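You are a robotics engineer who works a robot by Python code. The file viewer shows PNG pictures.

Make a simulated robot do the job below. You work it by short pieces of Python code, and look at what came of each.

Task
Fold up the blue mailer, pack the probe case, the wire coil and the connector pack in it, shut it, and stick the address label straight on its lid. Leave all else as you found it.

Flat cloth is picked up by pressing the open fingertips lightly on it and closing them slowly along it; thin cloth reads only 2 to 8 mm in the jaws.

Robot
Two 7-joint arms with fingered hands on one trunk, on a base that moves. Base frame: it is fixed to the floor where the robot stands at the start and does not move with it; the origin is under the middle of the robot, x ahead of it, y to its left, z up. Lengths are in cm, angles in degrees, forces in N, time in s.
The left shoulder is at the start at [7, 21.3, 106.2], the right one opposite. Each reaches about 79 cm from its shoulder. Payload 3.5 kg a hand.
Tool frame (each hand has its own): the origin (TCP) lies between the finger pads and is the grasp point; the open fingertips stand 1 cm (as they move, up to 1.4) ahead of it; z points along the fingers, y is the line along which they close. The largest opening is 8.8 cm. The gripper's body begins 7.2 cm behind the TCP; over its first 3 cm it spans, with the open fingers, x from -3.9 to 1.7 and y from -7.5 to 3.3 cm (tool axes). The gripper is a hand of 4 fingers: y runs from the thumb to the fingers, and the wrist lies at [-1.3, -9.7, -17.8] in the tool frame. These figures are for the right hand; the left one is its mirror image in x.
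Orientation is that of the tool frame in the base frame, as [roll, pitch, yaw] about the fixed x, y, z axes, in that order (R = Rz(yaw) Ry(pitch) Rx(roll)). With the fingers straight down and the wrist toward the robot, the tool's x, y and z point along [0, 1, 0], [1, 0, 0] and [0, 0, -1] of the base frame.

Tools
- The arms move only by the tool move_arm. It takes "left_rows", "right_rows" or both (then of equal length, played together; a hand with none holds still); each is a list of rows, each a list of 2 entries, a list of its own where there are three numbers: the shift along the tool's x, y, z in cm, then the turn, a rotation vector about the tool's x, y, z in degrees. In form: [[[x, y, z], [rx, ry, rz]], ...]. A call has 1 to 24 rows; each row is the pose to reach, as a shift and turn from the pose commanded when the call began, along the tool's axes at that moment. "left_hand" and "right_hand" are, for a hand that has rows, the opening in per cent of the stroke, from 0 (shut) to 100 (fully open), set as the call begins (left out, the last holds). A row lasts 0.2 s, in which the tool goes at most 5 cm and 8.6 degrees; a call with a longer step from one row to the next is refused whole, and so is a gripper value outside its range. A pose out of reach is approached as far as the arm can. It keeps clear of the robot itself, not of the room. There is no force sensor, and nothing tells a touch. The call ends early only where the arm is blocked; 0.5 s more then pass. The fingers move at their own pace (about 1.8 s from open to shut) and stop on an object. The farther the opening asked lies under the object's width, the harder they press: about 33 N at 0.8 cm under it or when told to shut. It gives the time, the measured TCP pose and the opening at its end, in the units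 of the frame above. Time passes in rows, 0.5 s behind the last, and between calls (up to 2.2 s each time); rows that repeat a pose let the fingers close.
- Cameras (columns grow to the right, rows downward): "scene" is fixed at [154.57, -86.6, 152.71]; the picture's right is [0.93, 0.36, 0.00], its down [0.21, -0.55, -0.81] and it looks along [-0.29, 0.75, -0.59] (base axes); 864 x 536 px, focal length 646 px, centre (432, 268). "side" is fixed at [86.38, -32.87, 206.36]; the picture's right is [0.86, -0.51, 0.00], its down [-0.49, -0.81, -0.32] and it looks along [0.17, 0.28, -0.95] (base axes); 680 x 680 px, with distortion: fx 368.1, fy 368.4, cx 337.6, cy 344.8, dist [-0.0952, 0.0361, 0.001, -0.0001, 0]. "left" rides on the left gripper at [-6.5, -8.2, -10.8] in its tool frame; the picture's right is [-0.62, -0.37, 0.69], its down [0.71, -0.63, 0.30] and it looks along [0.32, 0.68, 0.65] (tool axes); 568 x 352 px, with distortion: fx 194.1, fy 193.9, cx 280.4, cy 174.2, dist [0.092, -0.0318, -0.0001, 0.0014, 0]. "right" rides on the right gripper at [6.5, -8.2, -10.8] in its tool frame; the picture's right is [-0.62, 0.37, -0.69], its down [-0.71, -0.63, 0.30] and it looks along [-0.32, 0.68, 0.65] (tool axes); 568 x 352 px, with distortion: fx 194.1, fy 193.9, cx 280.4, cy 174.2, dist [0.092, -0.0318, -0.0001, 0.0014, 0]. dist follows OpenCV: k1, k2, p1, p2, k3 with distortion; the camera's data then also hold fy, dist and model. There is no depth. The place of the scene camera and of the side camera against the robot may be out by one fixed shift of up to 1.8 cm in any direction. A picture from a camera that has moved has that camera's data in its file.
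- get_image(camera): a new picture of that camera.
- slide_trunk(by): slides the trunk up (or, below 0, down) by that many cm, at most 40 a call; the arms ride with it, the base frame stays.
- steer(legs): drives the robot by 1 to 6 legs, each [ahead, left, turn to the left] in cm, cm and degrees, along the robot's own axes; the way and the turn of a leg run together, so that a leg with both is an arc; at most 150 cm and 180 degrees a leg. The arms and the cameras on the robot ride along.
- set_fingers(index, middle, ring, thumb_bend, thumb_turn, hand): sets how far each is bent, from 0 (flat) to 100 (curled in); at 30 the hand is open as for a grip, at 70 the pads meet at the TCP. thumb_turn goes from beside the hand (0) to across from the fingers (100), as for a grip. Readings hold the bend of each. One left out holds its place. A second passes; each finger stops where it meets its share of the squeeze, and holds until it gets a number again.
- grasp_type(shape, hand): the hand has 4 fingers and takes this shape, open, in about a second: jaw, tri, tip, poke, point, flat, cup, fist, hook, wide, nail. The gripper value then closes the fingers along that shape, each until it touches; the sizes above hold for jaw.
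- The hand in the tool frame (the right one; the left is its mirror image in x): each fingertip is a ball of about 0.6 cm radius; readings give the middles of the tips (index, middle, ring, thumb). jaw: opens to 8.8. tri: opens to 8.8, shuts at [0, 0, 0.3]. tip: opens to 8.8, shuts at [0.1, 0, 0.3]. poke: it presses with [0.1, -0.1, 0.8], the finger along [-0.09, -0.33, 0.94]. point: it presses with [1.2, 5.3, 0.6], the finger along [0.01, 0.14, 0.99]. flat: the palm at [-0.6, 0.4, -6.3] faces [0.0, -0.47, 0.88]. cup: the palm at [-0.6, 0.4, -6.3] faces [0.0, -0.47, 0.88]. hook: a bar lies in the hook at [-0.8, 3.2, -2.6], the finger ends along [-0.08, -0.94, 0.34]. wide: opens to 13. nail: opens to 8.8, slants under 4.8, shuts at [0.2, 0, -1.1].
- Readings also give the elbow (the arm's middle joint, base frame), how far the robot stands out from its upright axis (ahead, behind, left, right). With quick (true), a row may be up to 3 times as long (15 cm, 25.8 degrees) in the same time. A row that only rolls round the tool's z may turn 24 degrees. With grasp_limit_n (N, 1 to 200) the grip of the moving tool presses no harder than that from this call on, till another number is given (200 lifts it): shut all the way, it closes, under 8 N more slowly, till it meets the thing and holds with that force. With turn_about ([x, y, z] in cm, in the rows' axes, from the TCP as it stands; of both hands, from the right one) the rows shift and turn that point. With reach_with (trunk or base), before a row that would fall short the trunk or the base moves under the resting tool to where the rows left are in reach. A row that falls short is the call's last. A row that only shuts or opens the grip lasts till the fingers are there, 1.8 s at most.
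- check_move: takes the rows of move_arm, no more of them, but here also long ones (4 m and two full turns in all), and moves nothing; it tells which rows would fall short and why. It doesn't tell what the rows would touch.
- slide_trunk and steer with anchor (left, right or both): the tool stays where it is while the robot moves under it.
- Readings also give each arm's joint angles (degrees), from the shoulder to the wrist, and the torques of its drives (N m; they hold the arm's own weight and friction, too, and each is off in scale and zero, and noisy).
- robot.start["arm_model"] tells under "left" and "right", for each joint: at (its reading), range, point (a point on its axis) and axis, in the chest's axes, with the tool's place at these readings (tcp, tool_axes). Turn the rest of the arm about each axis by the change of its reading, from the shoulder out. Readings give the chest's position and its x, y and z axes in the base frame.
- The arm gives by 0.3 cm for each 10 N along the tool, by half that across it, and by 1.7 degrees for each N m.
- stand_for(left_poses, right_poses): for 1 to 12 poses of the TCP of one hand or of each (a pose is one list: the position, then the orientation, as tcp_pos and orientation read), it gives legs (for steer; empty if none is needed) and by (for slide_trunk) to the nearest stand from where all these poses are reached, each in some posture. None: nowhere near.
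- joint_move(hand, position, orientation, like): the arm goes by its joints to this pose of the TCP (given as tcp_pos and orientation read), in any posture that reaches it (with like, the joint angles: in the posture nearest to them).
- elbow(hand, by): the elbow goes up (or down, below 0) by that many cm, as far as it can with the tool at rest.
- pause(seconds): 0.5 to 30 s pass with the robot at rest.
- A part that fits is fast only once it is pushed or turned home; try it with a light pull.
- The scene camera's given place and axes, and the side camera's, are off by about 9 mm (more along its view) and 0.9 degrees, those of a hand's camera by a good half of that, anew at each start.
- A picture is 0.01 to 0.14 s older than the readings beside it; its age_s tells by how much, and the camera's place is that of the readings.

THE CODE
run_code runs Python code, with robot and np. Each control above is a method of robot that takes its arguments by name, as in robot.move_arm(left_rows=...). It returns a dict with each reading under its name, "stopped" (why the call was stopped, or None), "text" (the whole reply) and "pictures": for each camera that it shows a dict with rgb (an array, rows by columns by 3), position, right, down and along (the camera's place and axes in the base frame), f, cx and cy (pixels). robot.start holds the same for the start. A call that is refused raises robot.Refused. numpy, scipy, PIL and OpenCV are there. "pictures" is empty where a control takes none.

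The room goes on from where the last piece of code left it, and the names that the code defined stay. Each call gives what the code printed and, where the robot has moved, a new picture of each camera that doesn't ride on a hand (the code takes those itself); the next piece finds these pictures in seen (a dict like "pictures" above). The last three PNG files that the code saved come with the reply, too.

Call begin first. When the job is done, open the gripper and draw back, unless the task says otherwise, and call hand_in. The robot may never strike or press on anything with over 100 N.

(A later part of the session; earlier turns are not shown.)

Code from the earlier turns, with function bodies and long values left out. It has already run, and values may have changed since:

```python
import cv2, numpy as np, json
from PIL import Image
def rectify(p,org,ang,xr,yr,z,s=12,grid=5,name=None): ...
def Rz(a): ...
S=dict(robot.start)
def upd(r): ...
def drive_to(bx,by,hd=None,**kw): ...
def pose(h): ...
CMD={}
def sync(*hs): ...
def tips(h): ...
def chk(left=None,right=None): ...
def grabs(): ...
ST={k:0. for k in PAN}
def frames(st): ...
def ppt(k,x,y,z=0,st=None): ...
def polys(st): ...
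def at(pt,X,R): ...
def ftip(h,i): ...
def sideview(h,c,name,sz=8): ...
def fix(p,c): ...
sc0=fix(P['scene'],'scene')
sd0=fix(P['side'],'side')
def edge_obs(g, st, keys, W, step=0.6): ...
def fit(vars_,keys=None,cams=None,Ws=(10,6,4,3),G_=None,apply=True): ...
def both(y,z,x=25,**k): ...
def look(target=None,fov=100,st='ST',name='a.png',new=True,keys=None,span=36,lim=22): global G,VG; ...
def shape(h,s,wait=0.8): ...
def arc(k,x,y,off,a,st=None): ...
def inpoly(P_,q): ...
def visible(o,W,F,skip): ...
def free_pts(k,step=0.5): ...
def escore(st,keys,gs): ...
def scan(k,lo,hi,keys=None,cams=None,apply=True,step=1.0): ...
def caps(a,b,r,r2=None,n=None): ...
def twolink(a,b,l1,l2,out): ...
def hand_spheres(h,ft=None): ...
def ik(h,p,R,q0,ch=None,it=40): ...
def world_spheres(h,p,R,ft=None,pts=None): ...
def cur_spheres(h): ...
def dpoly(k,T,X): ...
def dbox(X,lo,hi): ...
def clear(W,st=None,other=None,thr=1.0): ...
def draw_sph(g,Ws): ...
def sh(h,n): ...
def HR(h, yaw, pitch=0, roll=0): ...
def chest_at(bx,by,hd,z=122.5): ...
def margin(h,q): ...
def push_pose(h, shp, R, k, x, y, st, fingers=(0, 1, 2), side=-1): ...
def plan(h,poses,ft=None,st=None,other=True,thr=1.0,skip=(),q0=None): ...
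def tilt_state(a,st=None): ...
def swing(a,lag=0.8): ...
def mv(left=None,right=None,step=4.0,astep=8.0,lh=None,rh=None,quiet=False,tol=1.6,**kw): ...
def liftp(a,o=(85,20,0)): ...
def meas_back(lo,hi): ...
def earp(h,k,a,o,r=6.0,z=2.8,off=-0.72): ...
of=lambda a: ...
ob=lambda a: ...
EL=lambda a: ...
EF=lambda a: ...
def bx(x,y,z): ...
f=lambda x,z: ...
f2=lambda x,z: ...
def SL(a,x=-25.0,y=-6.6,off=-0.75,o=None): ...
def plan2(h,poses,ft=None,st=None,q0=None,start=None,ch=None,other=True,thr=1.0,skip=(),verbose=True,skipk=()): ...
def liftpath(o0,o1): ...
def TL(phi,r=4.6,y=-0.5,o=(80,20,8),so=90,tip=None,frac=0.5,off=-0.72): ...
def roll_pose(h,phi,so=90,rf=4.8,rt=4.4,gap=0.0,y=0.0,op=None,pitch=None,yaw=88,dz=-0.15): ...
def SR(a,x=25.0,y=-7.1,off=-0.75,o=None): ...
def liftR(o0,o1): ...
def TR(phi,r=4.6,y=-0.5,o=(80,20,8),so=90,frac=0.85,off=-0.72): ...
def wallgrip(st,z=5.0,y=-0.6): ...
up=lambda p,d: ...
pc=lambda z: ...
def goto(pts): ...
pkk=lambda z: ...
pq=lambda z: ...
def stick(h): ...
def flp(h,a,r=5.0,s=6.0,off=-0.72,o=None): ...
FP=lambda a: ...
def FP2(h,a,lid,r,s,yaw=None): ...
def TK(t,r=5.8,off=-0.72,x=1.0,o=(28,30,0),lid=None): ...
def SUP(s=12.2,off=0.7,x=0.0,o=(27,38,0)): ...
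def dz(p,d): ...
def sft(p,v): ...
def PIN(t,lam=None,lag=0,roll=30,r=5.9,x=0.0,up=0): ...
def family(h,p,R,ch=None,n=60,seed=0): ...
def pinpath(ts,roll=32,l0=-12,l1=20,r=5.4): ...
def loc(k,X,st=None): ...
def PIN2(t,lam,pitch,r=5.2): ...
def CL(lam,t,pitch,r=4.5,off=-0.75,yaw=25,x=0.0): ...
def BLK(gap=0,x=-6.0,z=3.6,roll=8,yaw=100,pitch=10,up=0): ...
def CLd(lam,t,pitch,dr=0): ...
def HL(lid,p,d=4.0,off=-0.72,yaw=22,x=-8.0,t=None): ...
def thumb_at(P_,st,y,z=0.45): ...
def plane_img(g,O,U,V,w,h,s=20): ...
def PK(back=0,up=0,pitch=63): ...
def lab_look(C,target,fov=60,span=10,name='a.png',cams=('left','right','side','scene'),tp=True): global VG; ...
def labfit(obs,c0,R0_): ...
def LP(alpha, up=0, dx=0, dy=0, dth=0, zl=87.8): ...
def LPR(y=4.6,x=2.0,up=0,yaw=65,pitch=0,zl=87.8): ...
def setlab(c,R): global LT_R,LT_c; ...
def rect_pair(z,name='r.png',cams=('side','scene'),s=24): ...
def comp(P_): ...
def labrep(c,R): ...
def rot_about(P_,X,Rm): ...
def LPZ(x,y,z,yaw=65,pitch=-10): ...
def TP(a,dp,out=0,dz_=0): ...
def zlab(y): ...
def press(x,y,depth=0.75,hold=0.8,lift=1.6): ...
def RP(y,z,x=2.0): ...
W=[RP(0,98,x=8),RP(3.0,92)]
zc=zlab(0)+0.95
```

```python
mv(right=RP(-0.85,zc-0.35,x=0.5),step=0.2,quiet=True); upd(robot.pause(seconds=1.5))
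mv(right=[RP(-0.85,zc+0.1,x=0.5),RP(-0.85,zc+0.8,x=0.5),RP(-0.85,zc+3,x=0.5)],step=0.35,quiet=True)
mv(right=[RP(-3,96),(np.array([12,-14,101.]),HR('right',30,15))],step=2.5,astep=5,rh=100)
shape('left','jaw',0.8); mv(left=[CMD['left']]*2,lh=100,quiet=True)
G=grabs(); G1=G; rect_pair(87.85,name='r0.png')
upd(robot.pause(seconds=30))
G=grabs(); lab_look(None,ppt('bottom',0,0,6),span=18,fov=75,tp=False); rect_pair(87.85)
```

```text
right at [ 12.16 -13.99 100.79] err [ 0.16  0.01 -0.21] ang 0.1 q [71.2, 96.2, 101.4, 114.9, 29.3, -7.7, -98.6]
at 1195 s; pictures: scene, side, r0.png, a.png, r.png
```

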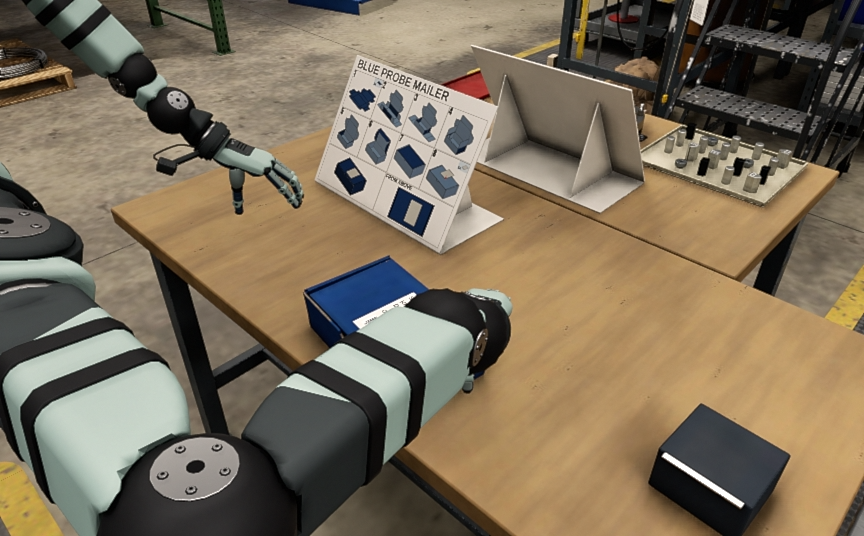

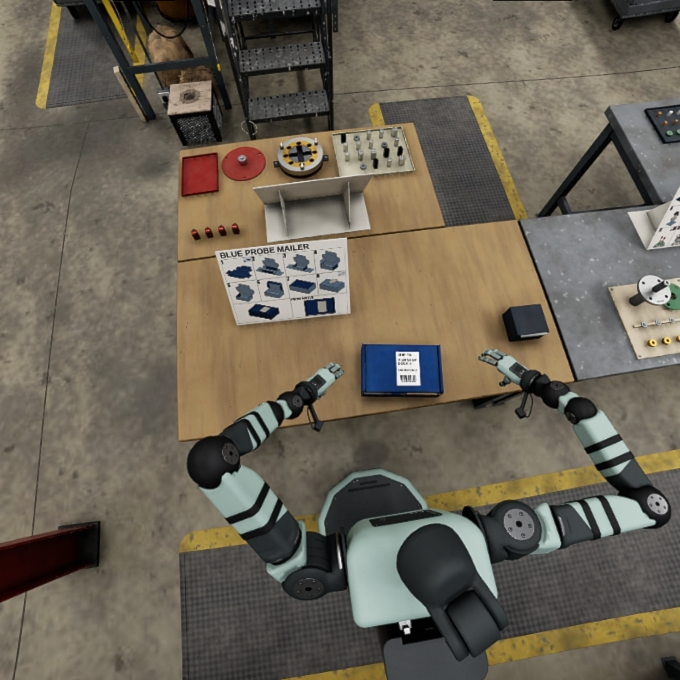

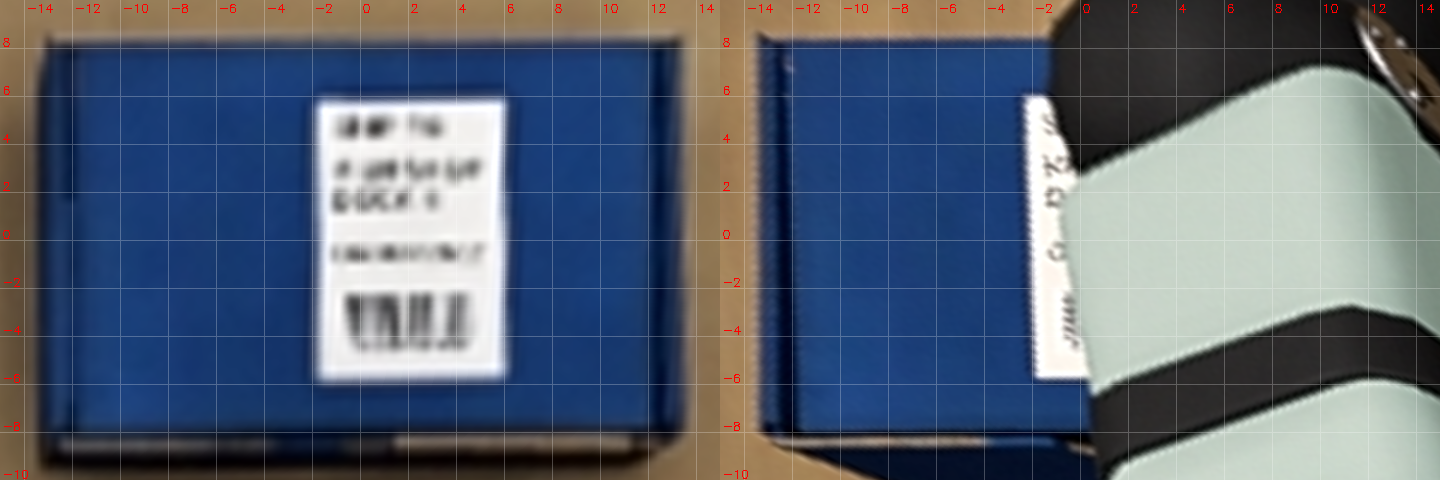

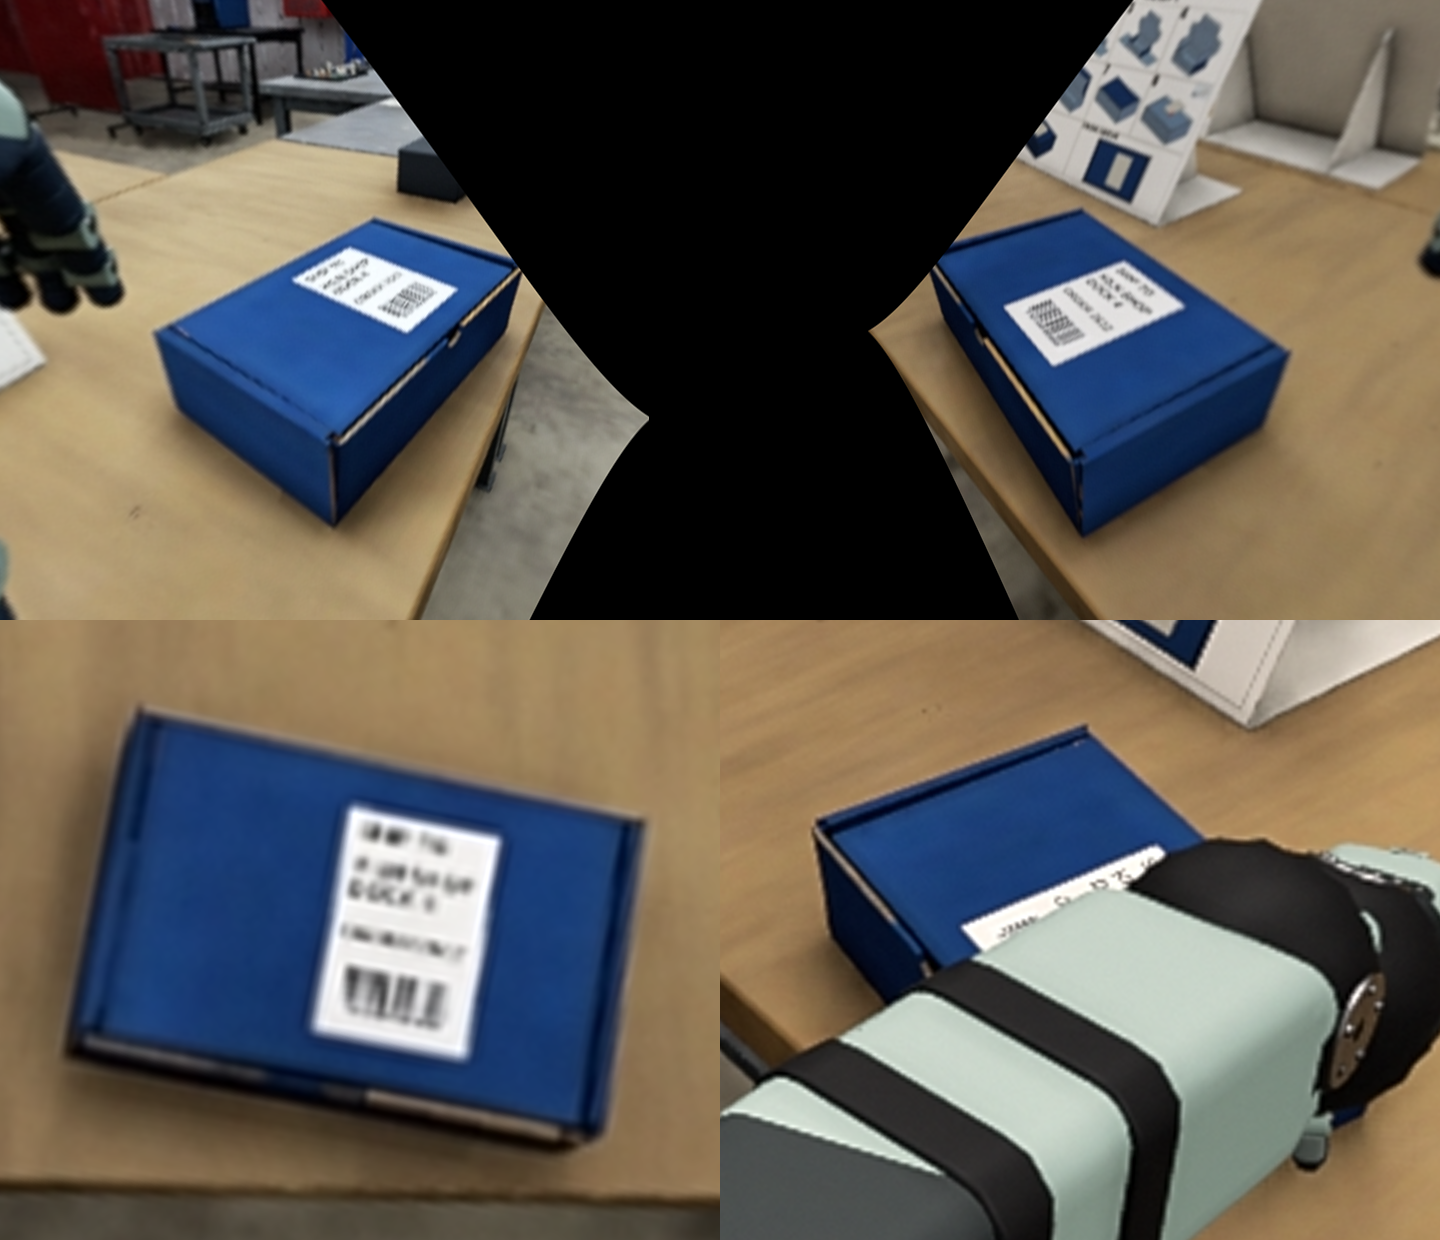

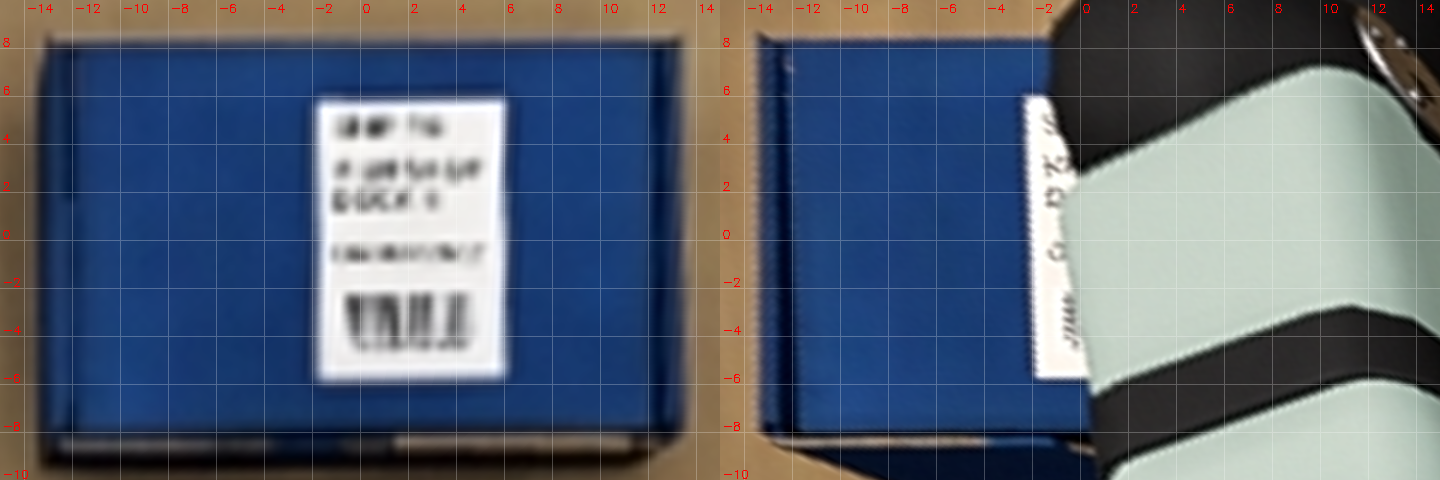

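```python
r=drive_to(-24,-82,90); sync(); print(r['stopped'],pose('left')[0],pose('right')[0],S['left_gripper_width'],S['right_gripper_width'])
upd(robot.pause(seconds=5))
G=grabs(); rect_pair(87.85)
a=np.hstack([sc0['rgb'],G['scene']['rgb']]); b=np.hstack([sd0['rgb'][100:460,150:680],G['side']['rgb'][100:460,150:680]]); b=cv2.resize(b,(a.shape[1],int(b.shape[0]*a.shape[1]/b.shape[1])),interpolation=cv2.INTER_CUBIC)
Image.fromarray(np.vstack([a,b])).save('cmp.png')
# label angle against the lid's hinge edge
for k in ('side','scene'):
    im=rectify(G[k],[ST['x'],ST['y']],ST['th'],(-15,15),(-10,10),87.85,24,0); g=im.min(2)
    n,lab,stt,_=cv2.connectedComponentsWithStats((g>150).astype(np.uint8)); i=1+np.argmax(stt[1:,4])
    pts=np.argwhere(lab==i)[:,::-1].astype(np.float32); (cx,cy),(w,h),an=cv2.minAreaRect(pts)
    bl=im[...,2].astype(int)-im[...,0]; xs=np.arange(4*24,26*24,6); ys=[np.argmax(bl[:,x]>15) for x in xs]; sl=np.degrees(np.arctan(np.polyfit(xs,ys,1)[0]))
    print(k,'centre %.2f %.2f size %.1f %.1f angle %.1f hinge edge %.1f'%(cx/24-15,10-cy/24,w/24,h/24,(an+45)%90-45,sl))
```

```text
base [-23.99 -81.98  90.36]
None [-35.68 -28.66  98.56] [ 12.37 -32.18 100.74] 8.04 7.9
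side centre 2.13 0.02 size 11.6 7.8 angle -0.3 hinge edge -0.2
scene centre 1.78 0.17 size 11.9 7.9 angle -1.9 hinge edge -0.3
at 1205 s; pictures: scene, side, r.png, cmp.png
```

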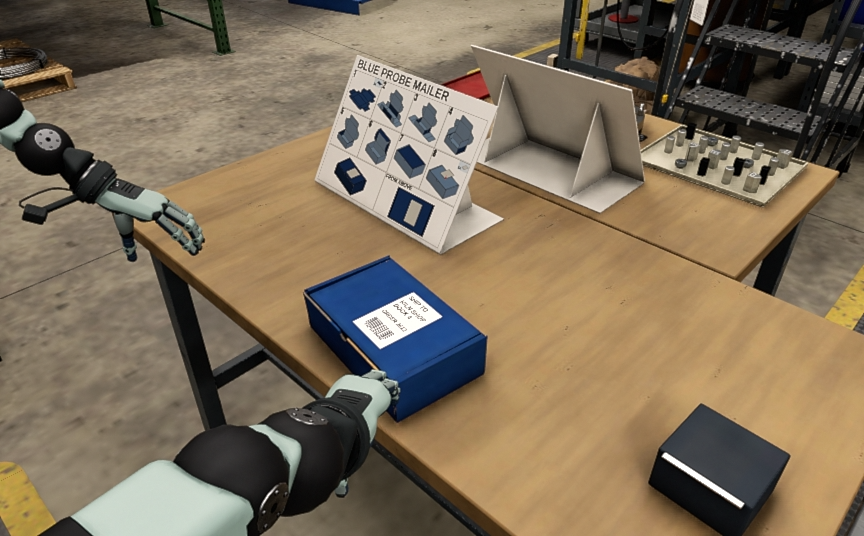

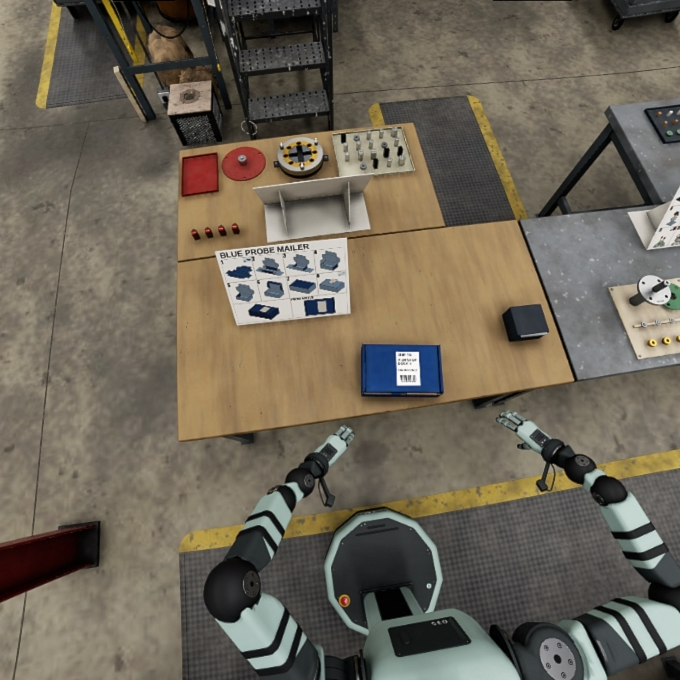

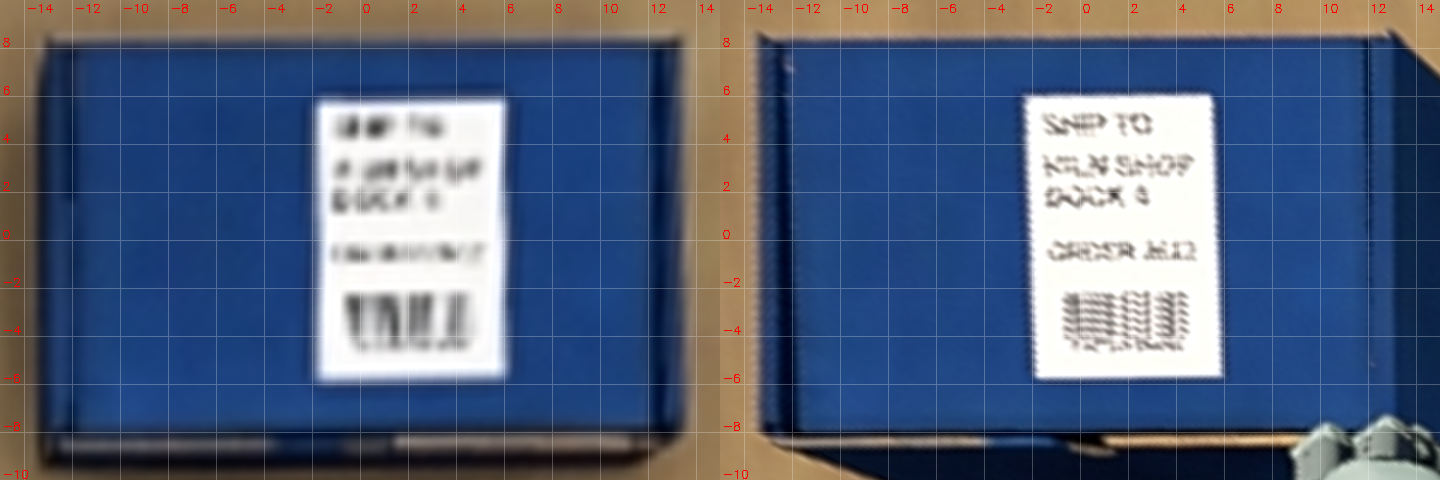

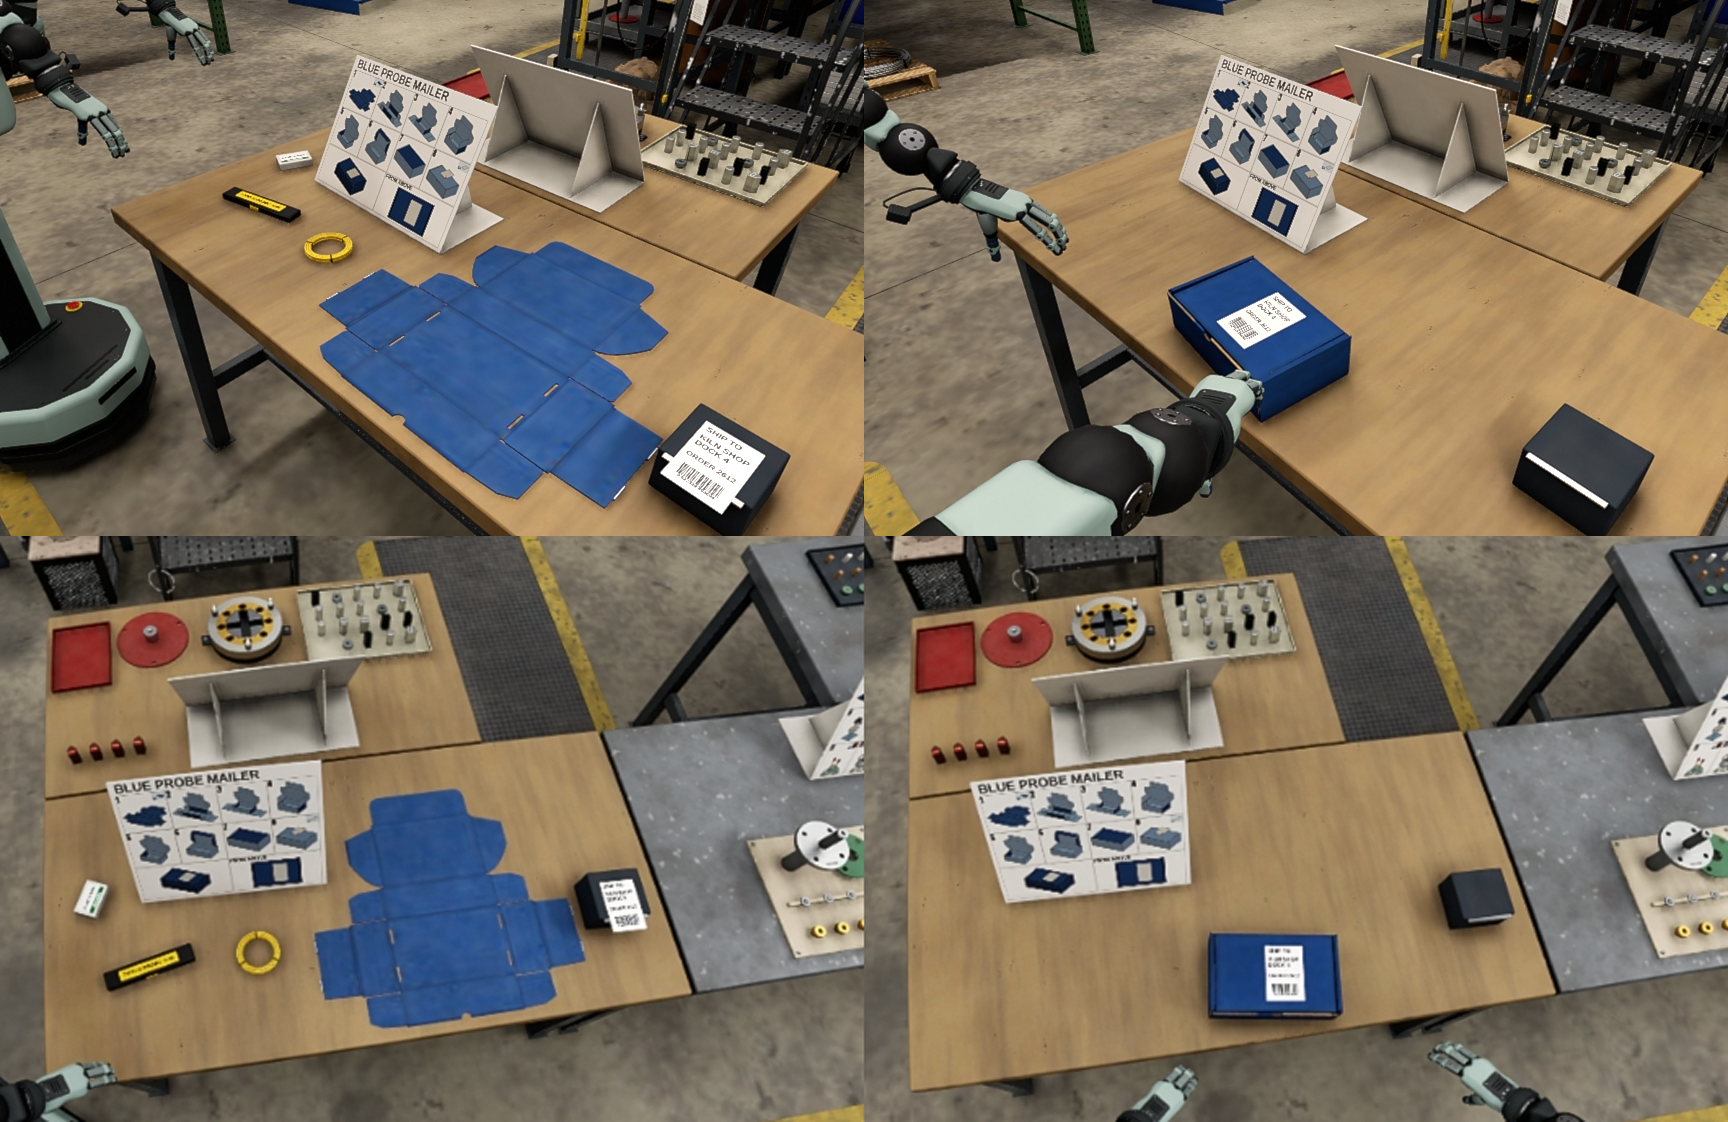

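Request:
hand_in()

```text
Handed in.
```

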